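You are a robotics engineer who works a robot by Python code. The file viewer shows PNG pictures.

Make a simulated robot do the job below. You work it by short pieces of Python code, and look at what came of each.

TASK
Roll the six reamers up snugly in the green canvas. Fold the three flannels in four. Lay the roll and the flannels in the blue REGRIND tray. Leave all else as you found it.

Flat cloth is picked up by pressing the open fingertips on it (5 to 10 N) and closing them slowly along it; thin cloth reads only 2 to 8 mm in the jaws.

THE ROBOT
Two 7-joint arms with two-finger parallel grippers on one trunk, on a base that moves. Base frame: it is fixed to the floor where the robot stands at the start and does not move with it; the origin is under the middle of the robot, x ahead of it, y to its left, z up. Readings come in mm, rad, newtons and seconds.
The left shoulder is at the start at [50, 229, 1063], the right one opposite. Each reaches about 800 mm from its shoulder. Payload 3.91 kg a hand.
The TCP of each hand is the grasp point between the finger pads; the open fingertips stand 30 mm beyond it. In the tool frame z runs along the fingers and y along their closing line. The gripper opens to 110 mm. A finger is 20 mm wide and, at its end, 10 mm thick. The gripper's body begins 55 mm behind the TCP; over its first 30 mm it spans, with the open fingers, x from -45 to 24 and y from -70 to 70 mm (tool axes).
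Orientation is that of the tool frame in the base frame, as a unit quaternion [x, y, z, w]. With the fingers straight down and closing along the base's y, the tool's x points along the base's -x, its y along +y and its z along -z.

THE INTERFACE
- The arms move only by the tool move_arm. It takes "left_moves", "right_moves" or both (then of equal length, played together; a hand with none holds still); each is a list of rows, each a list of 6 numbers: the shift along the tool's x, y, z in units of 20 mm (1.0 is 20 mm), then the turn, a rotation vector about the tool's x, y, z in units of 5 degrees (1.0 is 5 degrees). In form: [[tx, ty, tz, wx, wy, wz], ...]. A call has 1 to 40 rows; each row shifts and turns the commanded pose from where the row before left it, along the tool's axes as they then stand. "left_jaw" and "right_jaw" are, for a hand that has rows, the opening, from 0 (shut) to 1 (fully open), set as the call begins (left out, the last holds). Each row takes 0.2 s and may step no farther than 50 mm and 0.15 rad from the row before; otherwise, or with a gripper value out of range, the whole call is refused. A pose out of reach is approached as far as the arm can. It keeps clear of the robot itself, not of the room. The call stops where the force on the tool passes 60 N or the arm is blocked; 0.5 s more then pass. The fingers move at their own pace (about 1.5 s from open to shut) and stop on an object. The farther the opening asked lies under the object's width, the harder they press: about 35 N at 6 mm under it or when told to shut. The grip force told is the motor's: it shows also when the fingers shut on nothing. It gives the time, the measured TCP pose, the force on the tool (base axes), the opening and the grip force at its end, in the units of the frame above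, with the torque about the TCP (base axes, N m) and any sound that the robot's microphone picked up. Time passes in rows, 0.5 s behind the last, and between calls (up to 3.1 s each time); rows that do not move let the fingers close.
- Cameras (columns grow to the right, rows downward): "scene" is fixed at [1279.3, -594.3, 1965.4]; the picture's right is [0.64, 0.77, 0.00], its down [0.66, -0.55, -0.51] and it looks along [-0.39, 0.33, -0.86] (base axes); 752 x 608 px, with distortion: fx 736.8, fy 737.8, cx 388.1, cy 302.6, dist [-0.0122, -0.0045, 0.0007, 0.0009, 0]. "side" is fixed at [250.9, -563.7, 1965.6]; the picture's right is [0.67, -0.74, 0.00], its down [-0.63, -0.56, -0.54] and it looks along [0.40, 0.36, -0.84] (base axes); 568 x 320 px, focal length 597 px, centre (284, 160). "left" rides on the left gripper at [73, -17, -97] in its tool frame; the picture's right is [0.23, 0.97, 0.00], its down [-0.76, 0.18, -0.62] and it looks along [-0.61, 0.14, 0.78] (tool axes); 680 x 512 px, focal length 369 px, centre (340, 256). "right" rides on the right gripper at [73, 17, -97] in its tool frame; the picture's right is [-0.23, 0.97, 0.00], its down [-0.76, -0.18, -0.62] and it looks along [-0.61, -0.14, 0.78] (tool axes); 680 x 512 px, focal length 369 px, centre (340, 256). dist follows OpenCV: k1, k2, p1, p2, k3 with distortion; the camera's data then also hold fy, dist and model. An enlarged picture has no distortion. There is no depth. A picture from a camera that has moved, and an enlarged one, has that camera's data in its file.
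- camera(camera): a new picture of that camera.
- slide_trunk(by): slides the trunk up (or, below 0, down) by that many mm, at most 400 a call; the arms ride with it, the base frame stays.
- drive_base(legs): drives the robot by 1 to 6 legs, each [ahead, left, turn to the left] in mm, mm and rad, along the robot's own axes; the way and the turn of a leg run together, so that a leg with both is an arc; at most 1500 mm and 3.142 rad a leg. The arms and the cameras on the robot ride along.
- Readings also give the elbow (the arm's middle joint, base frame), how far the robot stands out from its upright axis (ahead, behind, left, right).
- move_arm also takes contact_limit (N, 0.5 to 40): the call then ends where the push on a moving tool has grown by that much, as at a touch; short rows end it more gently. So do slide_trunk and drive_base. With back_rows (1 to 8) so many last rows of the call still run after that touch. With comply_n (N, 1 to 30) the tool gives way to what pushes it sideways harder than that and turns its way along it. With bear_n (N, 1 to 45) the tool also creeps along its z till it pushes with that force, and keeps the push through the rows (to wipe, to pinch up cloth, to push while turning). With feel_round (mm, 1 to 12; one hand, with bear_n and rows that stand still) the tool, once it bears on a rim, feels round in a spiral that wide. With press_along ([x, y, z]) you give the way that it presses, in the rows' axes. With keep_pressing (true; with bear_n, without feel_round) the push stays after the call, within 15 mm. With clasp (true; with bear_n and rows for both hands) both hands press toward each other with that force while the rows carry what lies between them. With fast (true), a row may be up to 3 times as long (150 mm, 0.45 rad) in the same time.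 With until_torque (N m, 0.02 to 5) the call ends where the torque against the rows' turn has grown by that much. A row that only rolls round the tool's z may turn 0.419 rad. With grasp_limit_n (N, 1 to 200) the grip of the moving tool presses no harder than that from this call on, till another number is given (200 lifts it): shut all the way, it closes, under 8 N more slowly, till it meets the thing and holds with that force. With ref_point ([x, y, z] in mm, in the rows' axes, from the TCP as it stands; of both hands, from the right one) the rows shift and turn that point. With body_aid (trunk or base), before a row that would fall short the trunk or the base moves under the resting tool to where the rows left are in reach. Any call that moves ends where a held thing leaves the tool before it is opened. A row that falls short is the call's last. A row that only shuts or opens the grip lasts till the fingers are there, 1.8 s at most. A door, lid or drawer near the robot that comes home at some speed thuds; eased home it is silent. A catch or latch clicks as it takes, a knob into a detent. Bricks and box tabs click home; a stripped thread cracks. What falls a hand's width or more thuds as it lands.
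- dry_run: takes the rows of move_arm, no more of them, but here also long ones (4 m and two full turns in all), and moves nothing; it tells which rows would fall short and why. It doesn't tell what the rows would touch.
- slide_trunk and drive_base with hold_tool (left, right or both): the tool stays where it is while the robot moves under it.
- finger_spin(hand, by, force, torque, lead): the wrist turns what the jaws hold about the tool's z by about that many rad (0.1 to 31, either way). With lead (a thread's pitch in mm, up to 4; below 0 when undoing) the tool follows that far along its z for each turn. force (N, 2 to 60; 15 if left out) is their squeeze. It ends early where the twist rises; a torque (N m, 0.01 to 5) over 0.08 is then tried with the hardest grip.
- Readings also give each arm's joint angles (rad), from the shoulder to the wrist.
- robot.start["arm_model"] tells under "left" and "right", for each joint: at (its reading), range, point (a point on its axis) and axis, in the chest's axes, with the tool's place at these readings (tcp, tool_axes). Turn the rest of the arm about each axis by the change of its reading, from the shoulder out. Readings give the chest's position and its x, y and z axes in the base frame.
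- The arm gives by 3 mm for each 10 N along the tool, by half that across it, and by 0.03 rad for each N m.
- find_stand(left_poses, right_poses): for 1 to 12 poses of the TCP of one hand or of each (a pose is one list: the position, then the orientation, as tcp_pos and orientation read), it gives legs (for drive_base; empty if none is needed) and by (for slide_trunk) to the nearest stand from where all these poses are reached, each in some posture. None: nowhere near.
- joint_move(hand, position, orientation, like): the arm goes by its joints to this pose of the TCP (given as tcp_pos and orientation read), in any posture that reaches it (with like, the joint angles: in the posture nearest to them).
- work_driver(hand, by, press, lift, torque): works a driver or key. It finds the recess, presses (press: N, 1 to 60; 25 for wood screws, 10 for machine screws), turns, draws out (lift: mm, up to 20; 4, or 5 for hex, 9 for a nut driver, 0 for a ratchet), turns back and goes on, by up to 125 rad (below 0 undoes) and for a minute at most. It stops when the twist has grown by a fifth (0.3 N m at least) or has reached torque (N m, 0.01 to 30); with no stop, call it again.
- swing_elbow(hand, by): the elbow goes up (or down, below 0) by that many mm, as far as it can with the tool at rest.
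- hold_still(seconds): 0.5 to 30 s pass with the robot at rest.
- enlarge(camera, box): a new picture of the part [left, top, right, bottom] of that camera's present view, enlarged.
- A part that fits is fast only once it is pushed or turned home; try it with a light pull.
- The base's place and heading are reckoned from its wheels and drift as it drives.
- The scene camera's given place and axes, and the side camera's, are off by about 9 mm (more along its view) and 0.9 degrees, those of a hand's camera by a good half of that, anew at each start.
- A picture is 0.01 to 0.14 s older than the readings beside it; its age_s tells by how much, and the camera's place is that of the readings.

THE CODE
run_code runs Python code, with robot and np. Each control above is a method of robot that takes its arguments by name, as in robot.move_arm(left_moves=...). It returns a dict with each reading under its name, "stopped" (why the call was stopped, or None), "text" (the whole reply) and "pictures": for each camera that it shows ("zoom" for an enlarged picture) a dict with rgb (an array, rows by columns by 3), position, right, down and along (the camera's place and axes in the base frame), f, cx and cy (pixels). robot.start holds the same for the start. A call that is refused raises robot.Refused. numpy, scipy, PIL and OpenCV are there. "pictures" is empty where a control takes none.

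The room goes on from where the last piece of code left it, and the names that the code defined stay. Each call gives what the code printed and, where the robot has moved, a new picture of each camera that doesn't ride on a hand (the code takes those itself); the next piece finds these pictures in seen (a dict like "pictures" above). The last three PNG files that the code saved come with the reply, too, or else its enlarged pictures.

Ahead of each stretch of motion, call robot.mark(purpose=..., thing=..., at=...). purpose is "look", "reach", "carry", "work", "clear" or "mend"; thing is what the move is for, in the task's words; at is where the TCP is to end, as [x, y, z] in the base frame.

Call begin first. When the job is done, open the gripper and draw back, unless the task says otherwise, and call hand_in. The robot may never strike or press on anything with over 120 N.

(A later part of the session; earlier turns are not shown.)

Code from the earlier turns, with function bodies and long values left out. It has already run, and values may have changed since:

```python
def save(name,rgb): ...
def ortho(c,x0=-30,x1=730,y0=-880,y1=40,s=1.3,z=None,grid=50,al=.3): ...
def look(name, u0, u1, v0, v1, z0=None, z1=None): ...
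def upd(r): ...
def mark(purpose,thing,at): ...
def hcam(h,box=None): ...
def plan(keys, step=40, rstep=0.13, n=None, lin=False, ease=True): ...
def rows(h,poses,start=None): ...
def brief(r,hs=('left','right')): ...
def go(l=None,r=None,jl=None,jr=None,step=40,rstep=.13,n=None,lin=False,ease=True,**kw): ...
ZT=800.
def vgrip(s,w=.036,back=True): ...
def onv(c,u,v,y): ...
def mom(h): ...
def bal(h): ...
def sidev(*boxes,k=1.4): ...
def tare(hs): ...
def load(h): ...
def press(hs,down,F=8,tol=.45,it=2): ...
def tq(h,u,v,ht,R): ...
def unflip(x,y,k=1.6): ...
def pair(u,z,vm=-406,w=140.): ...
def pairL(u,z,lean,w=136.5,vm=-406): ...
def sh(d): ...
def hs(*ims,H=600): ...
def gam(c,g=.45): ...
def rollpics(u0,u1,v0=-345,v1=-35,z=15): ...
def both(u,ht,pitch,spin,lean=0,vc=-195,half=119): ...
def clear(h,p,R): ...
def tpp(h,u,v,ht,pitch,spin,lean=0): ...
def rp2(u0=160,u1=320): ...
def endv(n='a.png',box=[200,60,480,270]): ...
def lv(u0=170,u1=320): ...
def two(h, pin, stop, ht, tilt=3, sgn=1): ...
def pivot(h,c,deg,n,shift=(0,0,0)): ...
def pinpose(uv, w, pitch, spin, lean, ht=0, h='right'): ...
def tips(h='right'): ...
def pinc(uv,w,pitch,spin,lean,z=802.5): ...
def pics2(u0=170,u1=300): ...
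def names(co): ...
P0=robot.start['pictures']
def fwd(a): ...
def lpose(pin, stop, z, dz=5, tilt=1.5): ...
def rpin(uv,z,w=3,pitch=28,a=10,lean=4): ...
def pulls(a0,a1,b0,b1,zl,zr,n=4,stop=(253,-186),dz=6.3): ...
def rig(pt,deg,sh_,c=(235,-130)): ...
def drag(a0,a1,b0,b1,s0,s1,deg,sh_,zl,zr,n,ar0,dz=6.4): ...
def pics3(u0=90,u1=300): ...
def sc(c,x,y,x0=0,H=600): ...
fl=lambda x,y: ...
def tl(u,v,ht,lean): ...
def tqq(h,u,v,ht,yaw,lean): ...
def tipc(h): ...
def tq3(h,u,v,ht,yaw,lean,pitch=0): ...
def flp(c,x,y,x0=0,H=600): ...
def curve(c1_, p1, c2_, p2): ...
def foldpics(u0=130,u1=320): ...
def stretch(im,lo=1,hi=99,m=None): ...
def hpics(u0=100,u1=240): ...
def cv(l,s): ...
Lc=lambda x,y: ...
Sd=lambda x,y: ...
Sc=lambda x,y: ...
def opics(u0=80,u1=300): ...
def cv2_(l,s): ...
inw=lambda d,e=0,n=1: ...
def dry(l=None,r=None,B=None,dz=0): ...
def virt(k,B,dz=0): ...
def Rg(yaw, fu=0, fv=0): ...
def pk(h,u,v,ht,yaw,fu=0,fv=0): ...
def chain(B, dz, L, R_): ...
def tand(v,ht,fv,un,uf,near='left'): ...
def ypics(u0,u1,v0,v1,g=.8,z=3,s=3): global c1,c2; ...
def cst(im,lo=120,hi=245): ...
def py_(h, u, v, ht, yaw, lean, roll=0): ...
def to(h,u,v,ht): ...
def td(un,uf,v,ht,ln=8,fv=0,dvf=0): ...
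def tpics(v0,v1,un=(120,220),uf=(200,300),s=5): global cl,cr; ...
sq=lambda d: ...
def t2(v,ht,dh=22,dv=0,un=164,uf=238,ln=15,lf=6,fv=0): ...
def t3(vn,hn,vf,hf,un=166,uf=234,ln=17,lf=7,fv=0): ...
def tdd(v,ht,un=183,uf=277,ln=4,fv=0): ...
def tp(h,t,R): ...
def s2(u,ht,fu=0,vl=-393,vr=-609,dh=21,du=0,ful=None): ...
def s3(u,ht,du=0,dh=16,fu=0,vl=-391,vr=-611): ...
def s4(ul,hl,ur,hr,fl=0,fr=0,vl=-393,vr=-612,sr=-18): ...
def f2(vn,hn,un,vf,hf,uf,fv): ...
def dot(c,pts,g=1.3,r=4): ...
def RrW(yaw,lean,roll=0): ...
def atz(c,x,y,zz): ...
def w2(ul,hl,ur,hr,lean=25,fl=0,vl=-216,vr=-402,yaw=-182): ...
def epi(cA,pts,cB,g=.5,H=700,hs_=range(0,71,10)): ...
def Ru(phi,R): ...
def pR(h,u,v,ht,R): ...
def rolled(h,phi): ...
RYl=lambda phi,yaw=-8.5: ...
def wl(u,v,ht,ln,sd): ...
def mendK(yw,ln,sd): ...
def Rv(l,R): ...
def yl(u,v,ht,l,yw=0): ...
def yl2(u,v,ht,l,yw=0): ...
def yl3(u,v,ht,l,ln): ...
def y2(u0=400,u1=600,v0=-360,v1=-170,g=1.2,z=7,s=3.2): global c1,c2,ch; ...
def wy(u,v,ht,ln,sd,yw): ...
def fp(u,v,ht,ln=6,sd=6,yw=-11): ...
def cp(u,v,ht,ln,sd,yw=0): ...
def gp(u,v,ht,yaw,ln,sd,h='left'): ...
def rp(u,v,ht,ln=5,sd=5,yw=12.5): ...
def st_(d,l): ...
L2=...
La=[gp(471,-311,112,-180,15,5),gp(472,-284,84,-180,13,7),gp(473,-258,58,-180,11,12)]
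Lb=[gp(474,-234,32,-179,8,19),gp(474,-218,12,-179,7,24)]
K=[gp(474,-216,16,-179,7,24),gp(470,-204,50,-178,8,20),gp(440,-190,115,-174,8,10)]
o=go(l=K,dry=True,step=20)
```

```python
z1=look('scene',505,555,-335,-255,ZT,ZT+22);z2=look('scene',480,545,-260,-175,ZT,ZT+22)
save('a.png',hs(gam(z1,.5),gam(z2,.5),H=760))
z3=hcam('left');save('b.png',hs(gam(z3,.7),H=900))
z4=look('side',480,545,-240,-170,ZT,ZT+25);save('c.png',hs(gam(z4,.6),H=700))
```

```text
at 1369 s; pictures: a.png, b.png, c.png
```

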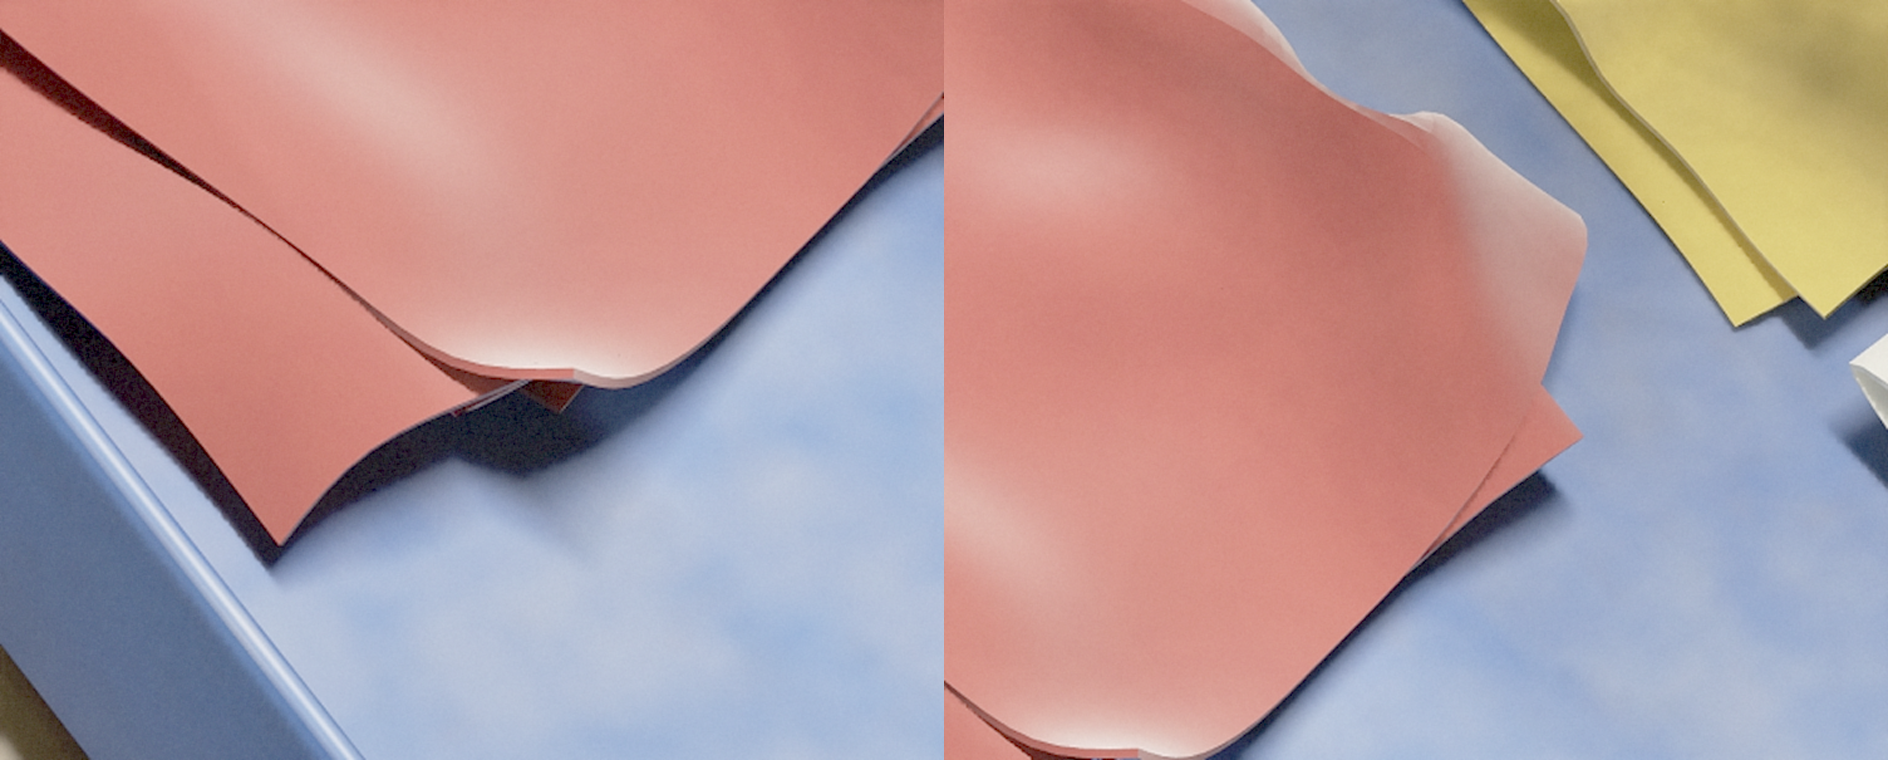

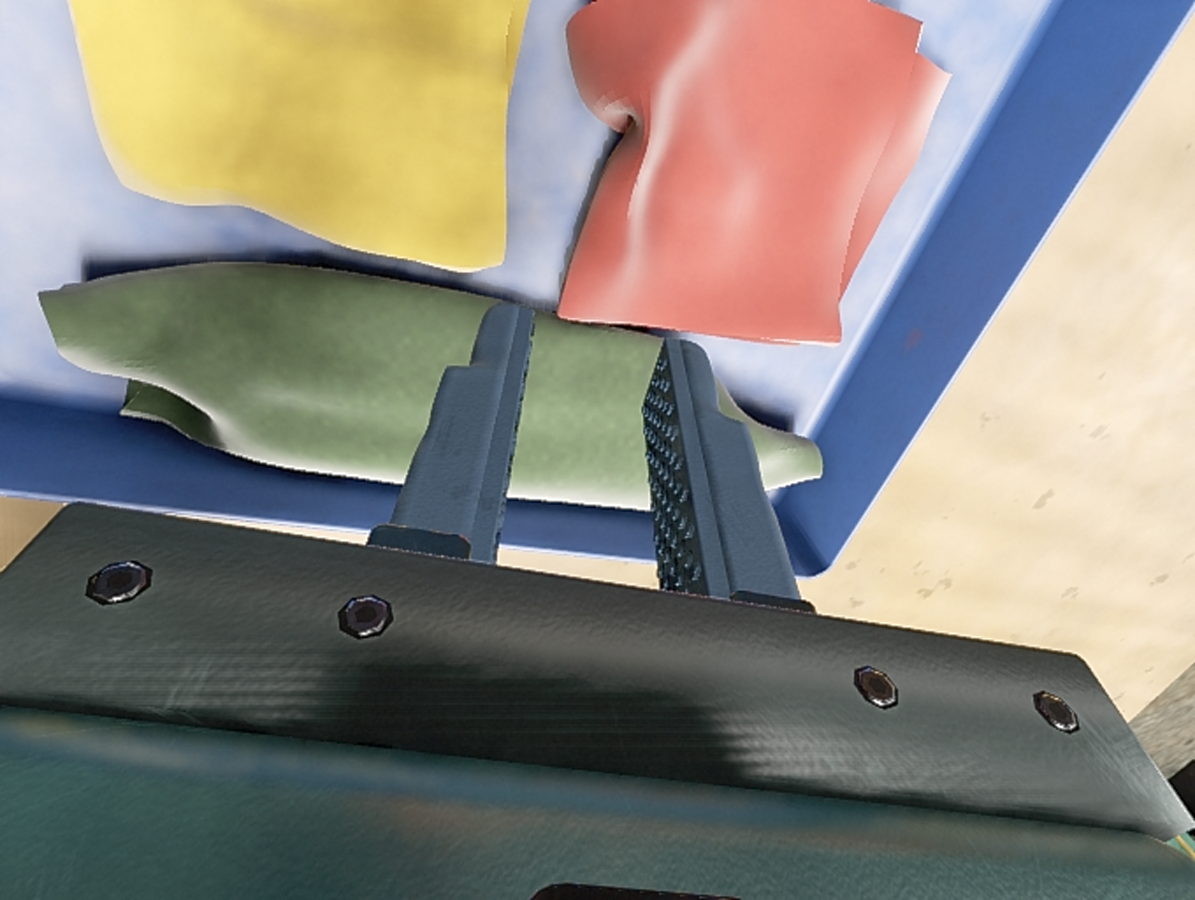

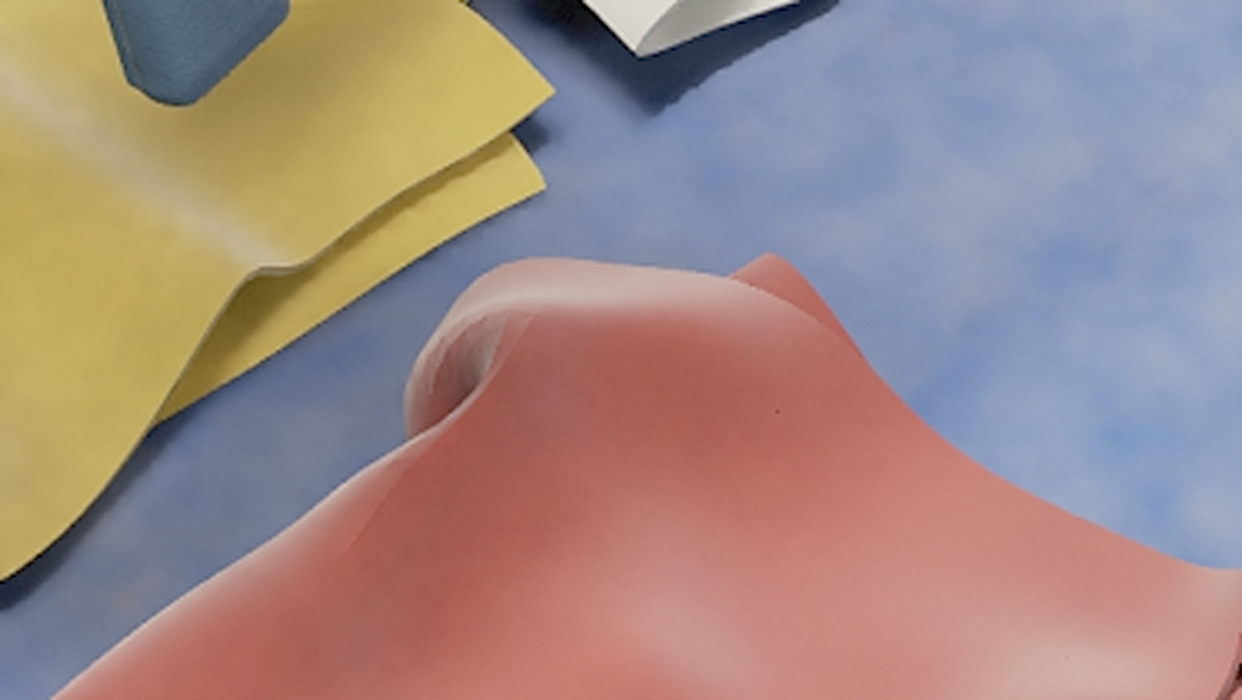

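```python
z1=look('scene',330,420,-350,-15,ZT,ZT+45);z2=look('side',330,420,-350,-15,ZT,ZT+45)
save('a.png',hs(gam(z1,.6),H=900));save('b.png',hs(gam(z2,.6),H=900))
z3=hcam('left',[0,120,520,360]);save('c.png',hs(gam(z3,.8),H=900))
```

```text
at 1369 s; pictures: a.png, b.png, c.png
```

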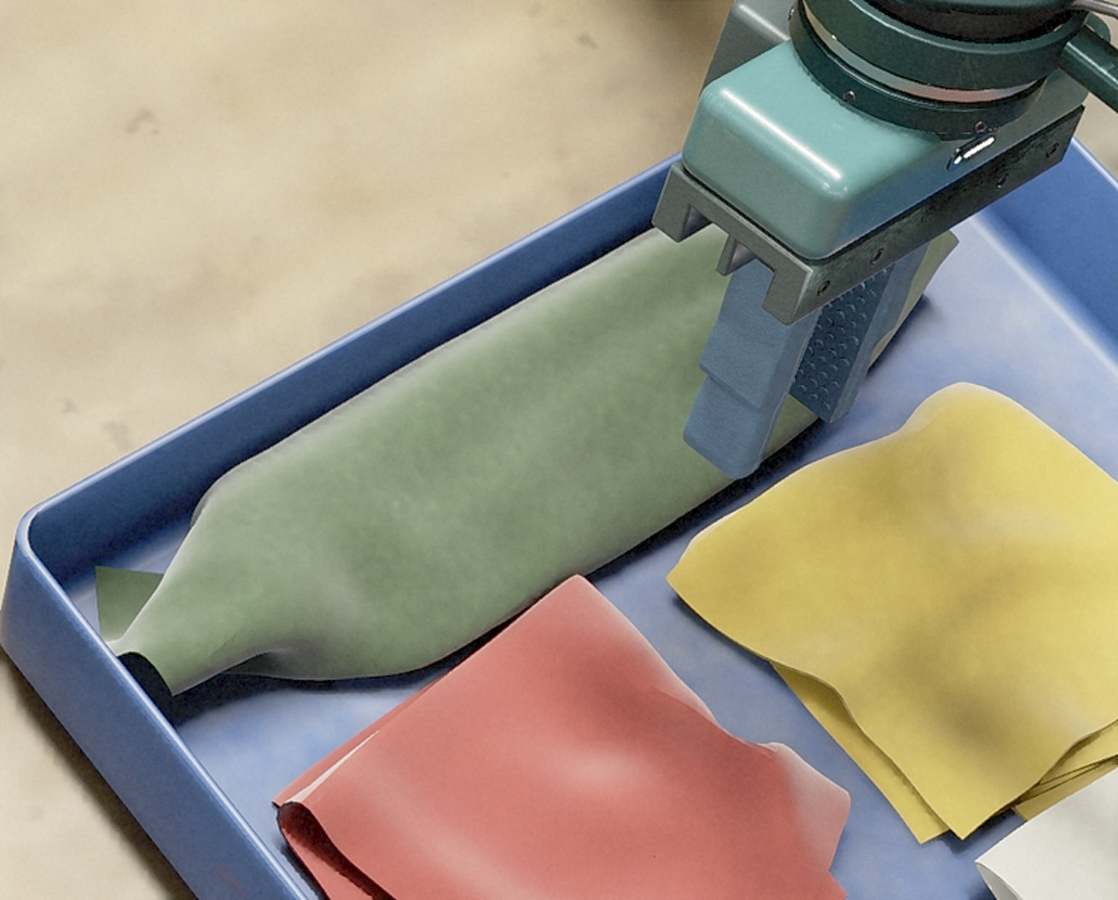

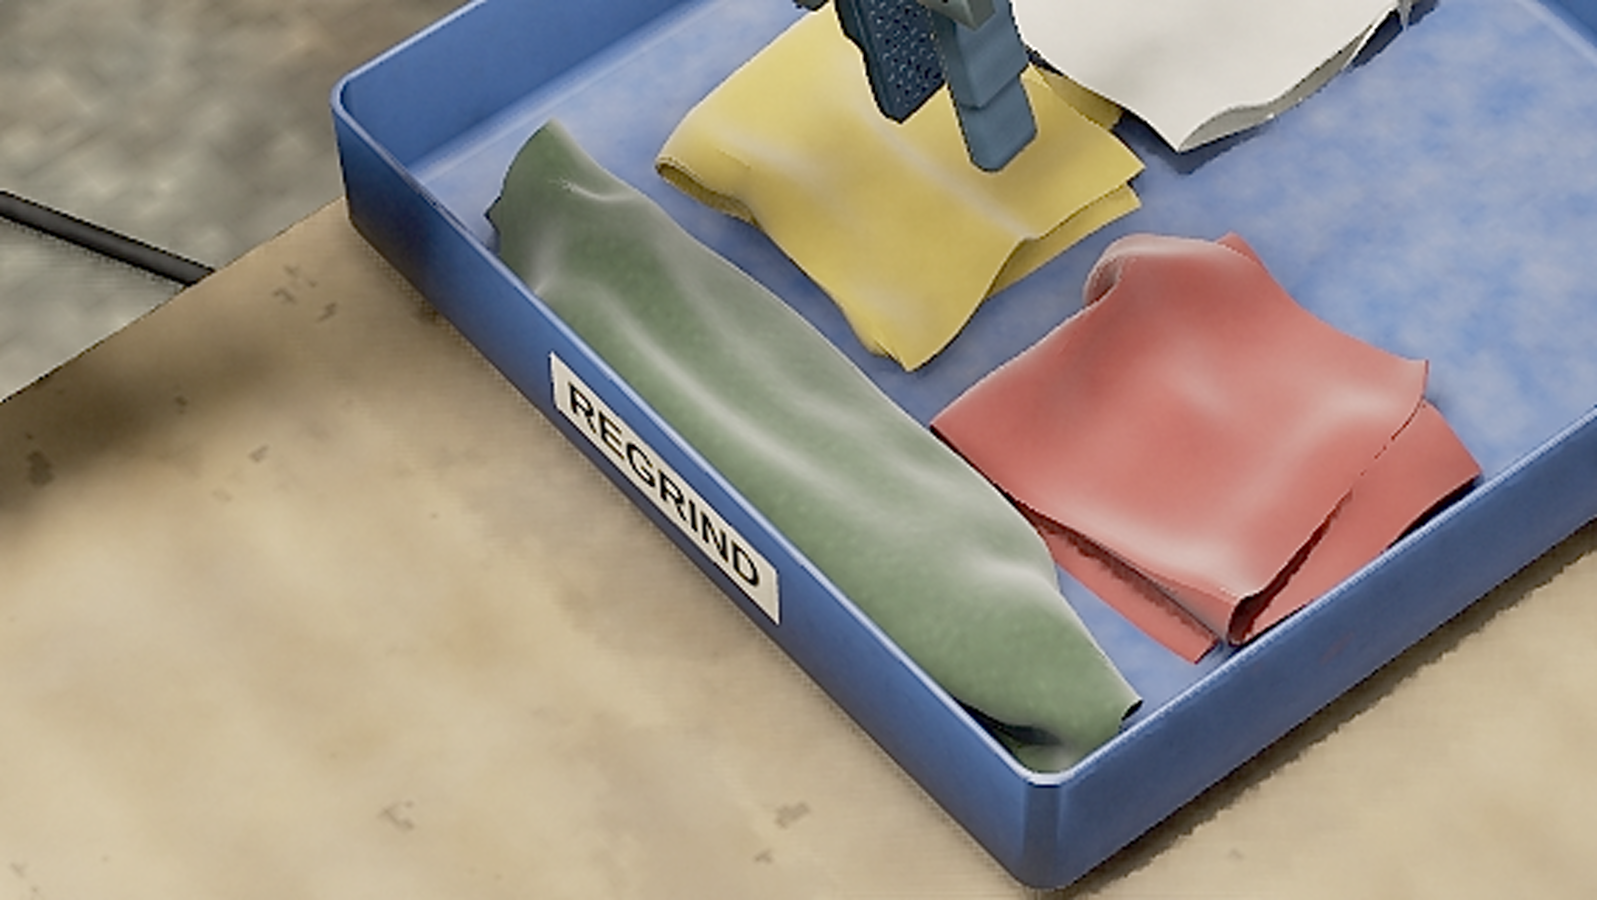

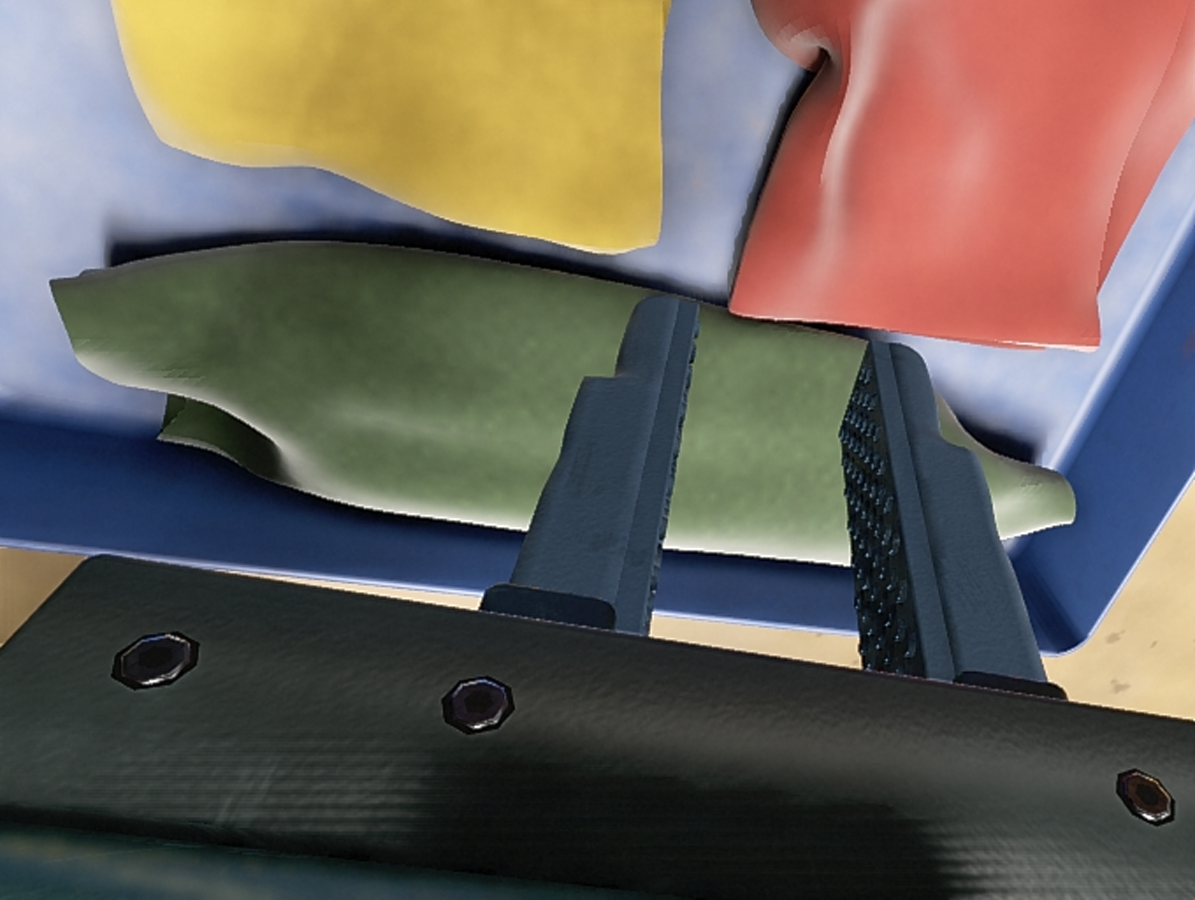

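```python
K=[gp(370,-150,175,-170,5,5),gp(220,-70,205,-160,0,0)]
pl=plan({'left':K},step=40)
a=dict(left_moves=rows('left',pl['left']));a['right_moves']=[[0.]*6]*len(a['left_moves'])
o=robot.dry_run(**a);print(o['text'])
if 'every row' in o['text']:
    mark('clear','blue REGRIND tray',K[-1][0])
    r=upd(robot.move_arm(**a,left_jaw=1.0,right_jaw=1.0));brief(r)
    c1=look('scene',320,700,-370,0,ZT,ZT+40);c2=look('side',320,700,-370,0,ZT,ZT+40)
    save('a.png',hs(gam(c1,.8),gam(c2,.8)))
    save('b.png',np.hstack([gam({'rgb':ortho(c,320,700,-370,0,2.4,ZT+8,10,.1)},.8) for c in(c1,c2)]))
    cs=robot.camera(camera='scene')['pictures']['scene']
    save('c.png',hs(P0['scene']['rgb'],cs['rgb'],H=700))
```

```text
every row is in reach
left [ 220.1  -70.2 1034.8] z [0.0, 0.0, -1.0] F [0.3 0.1 0.9] w 109.8 g 0.1
right [ 270.7 -769.4 1024. ] z [-0.0, -0.0, -1.0] F [-0.3 -0.1  0.7] w 110.1 g 0.1
t 1371.0 ["left joints allow a turn about the tool's z of: [1.047, -4.887]", "right joints allow a turn about the tool's z of: [4.014, -1.92]", 'stops so far: 1']
at 1371 s; pictures: scene, side, a.png, b.png, c.png
```

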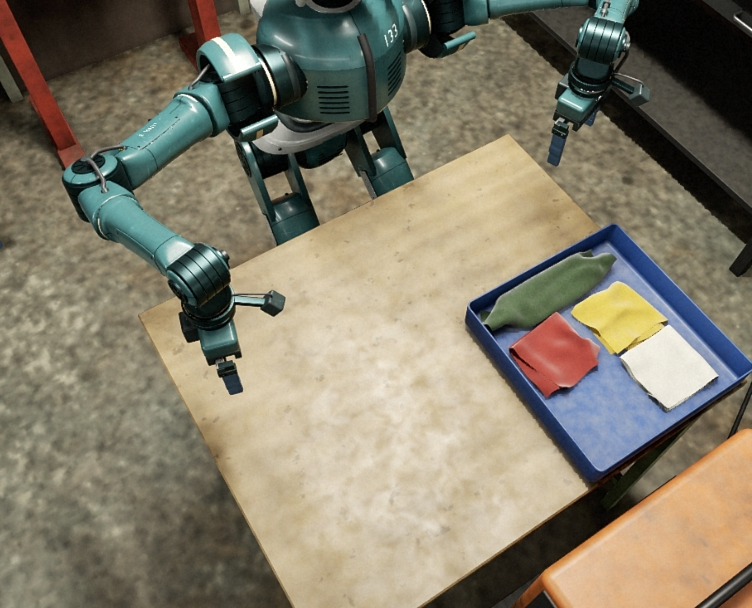

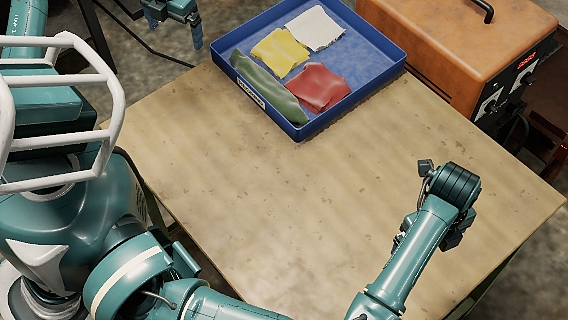

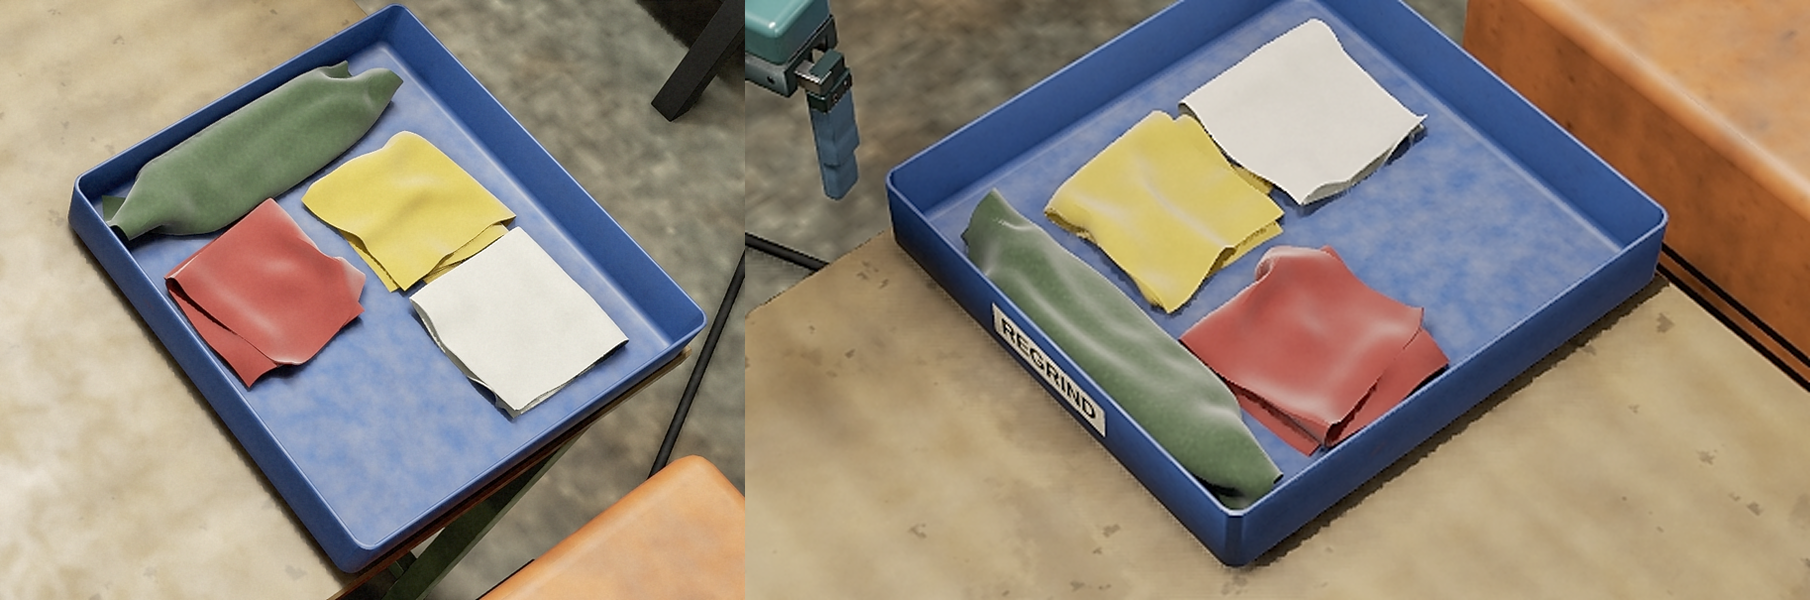

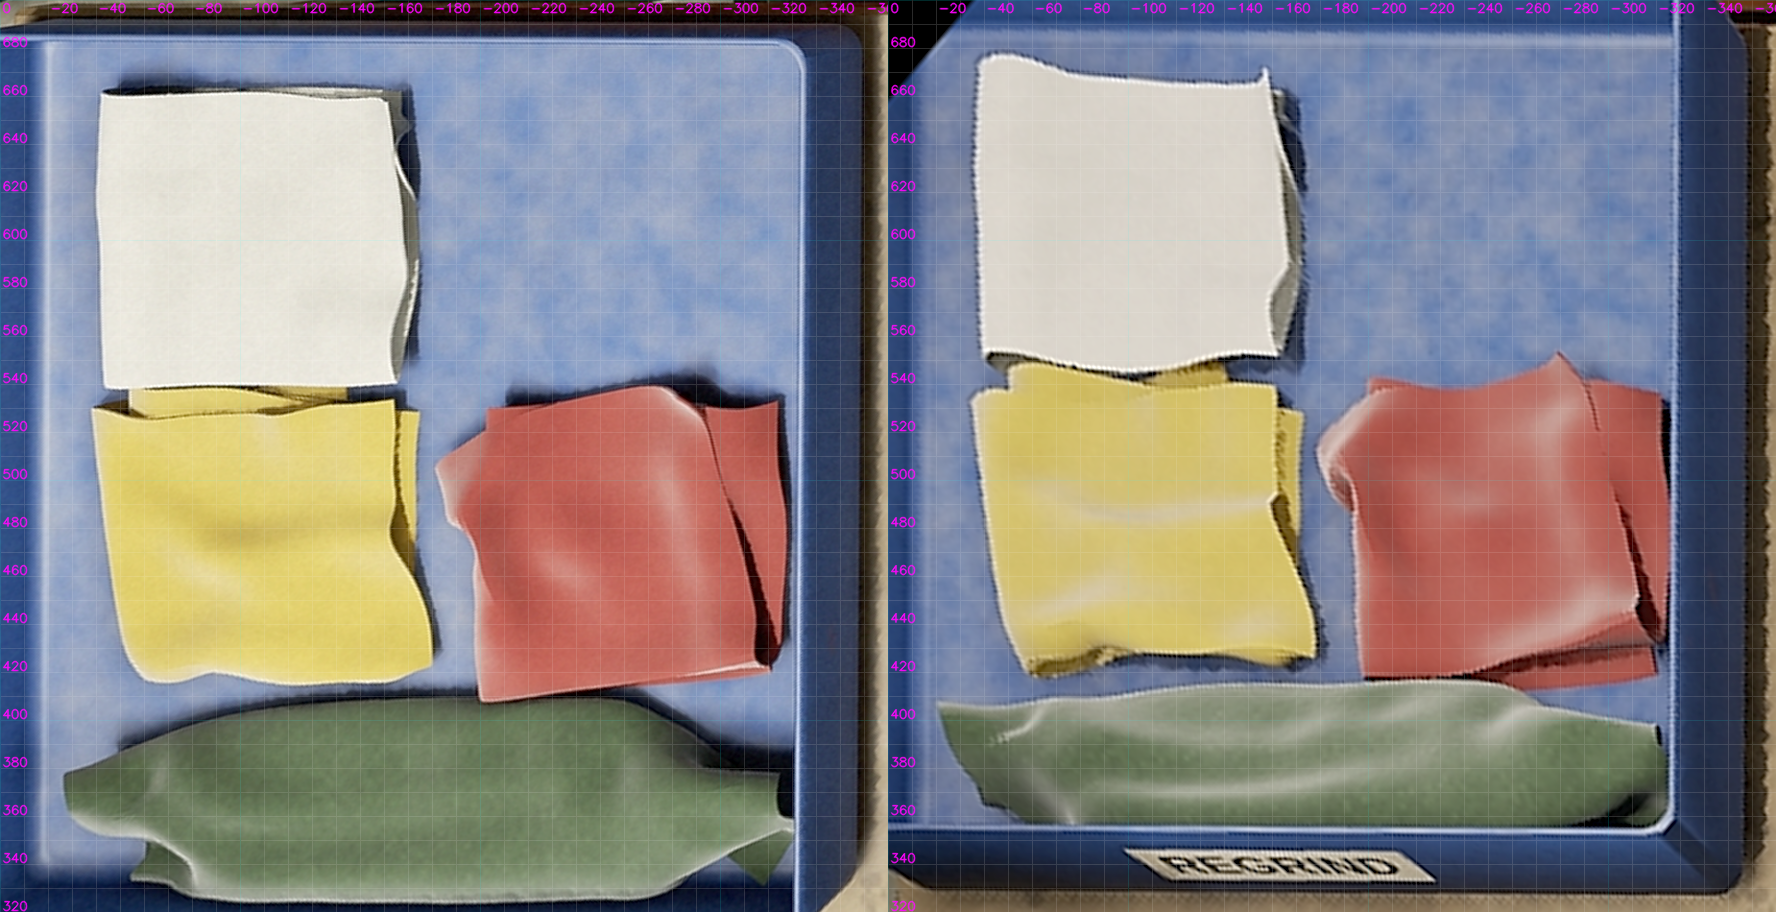

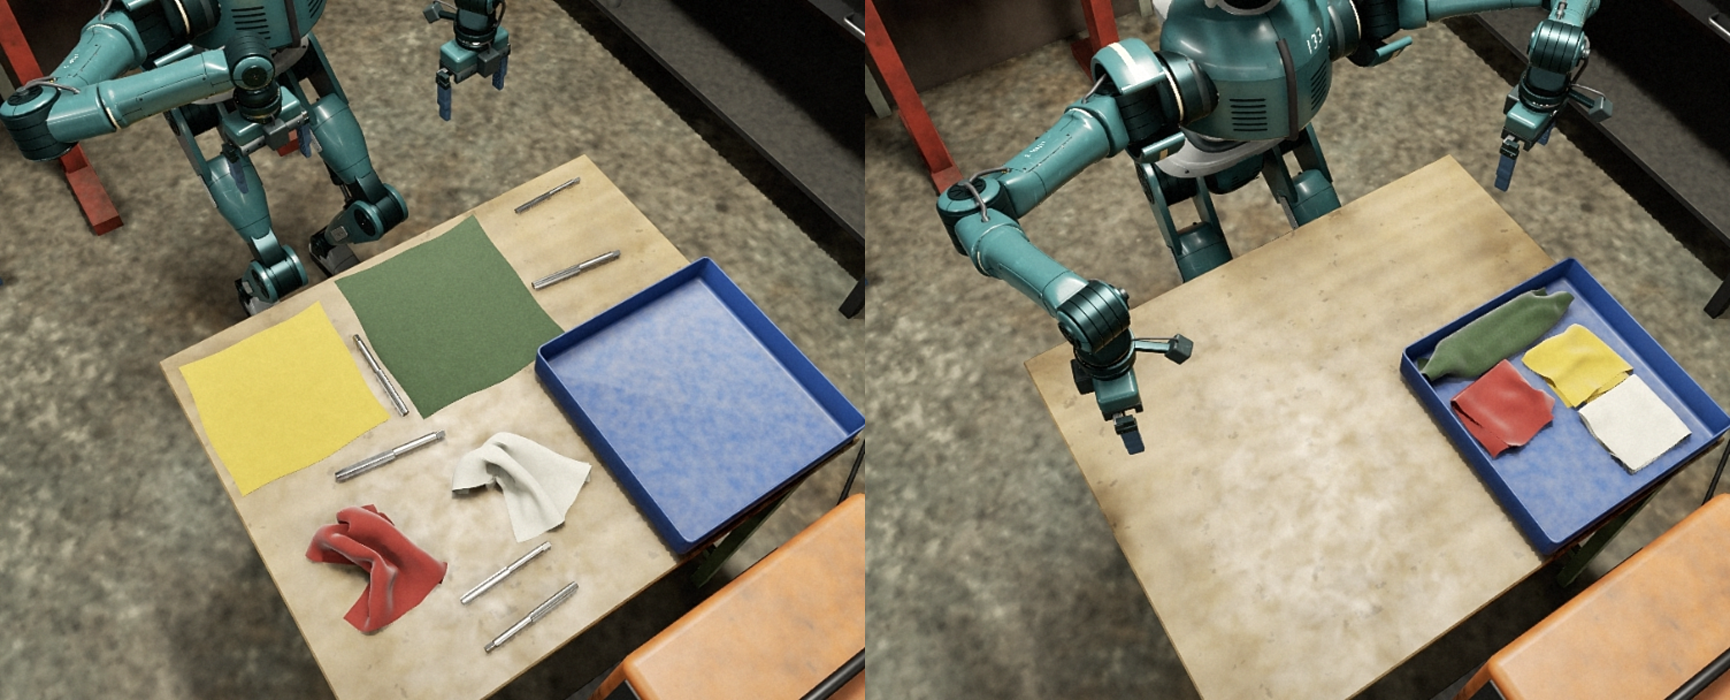

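Request:
hand_in()

```text
Handed in.
```

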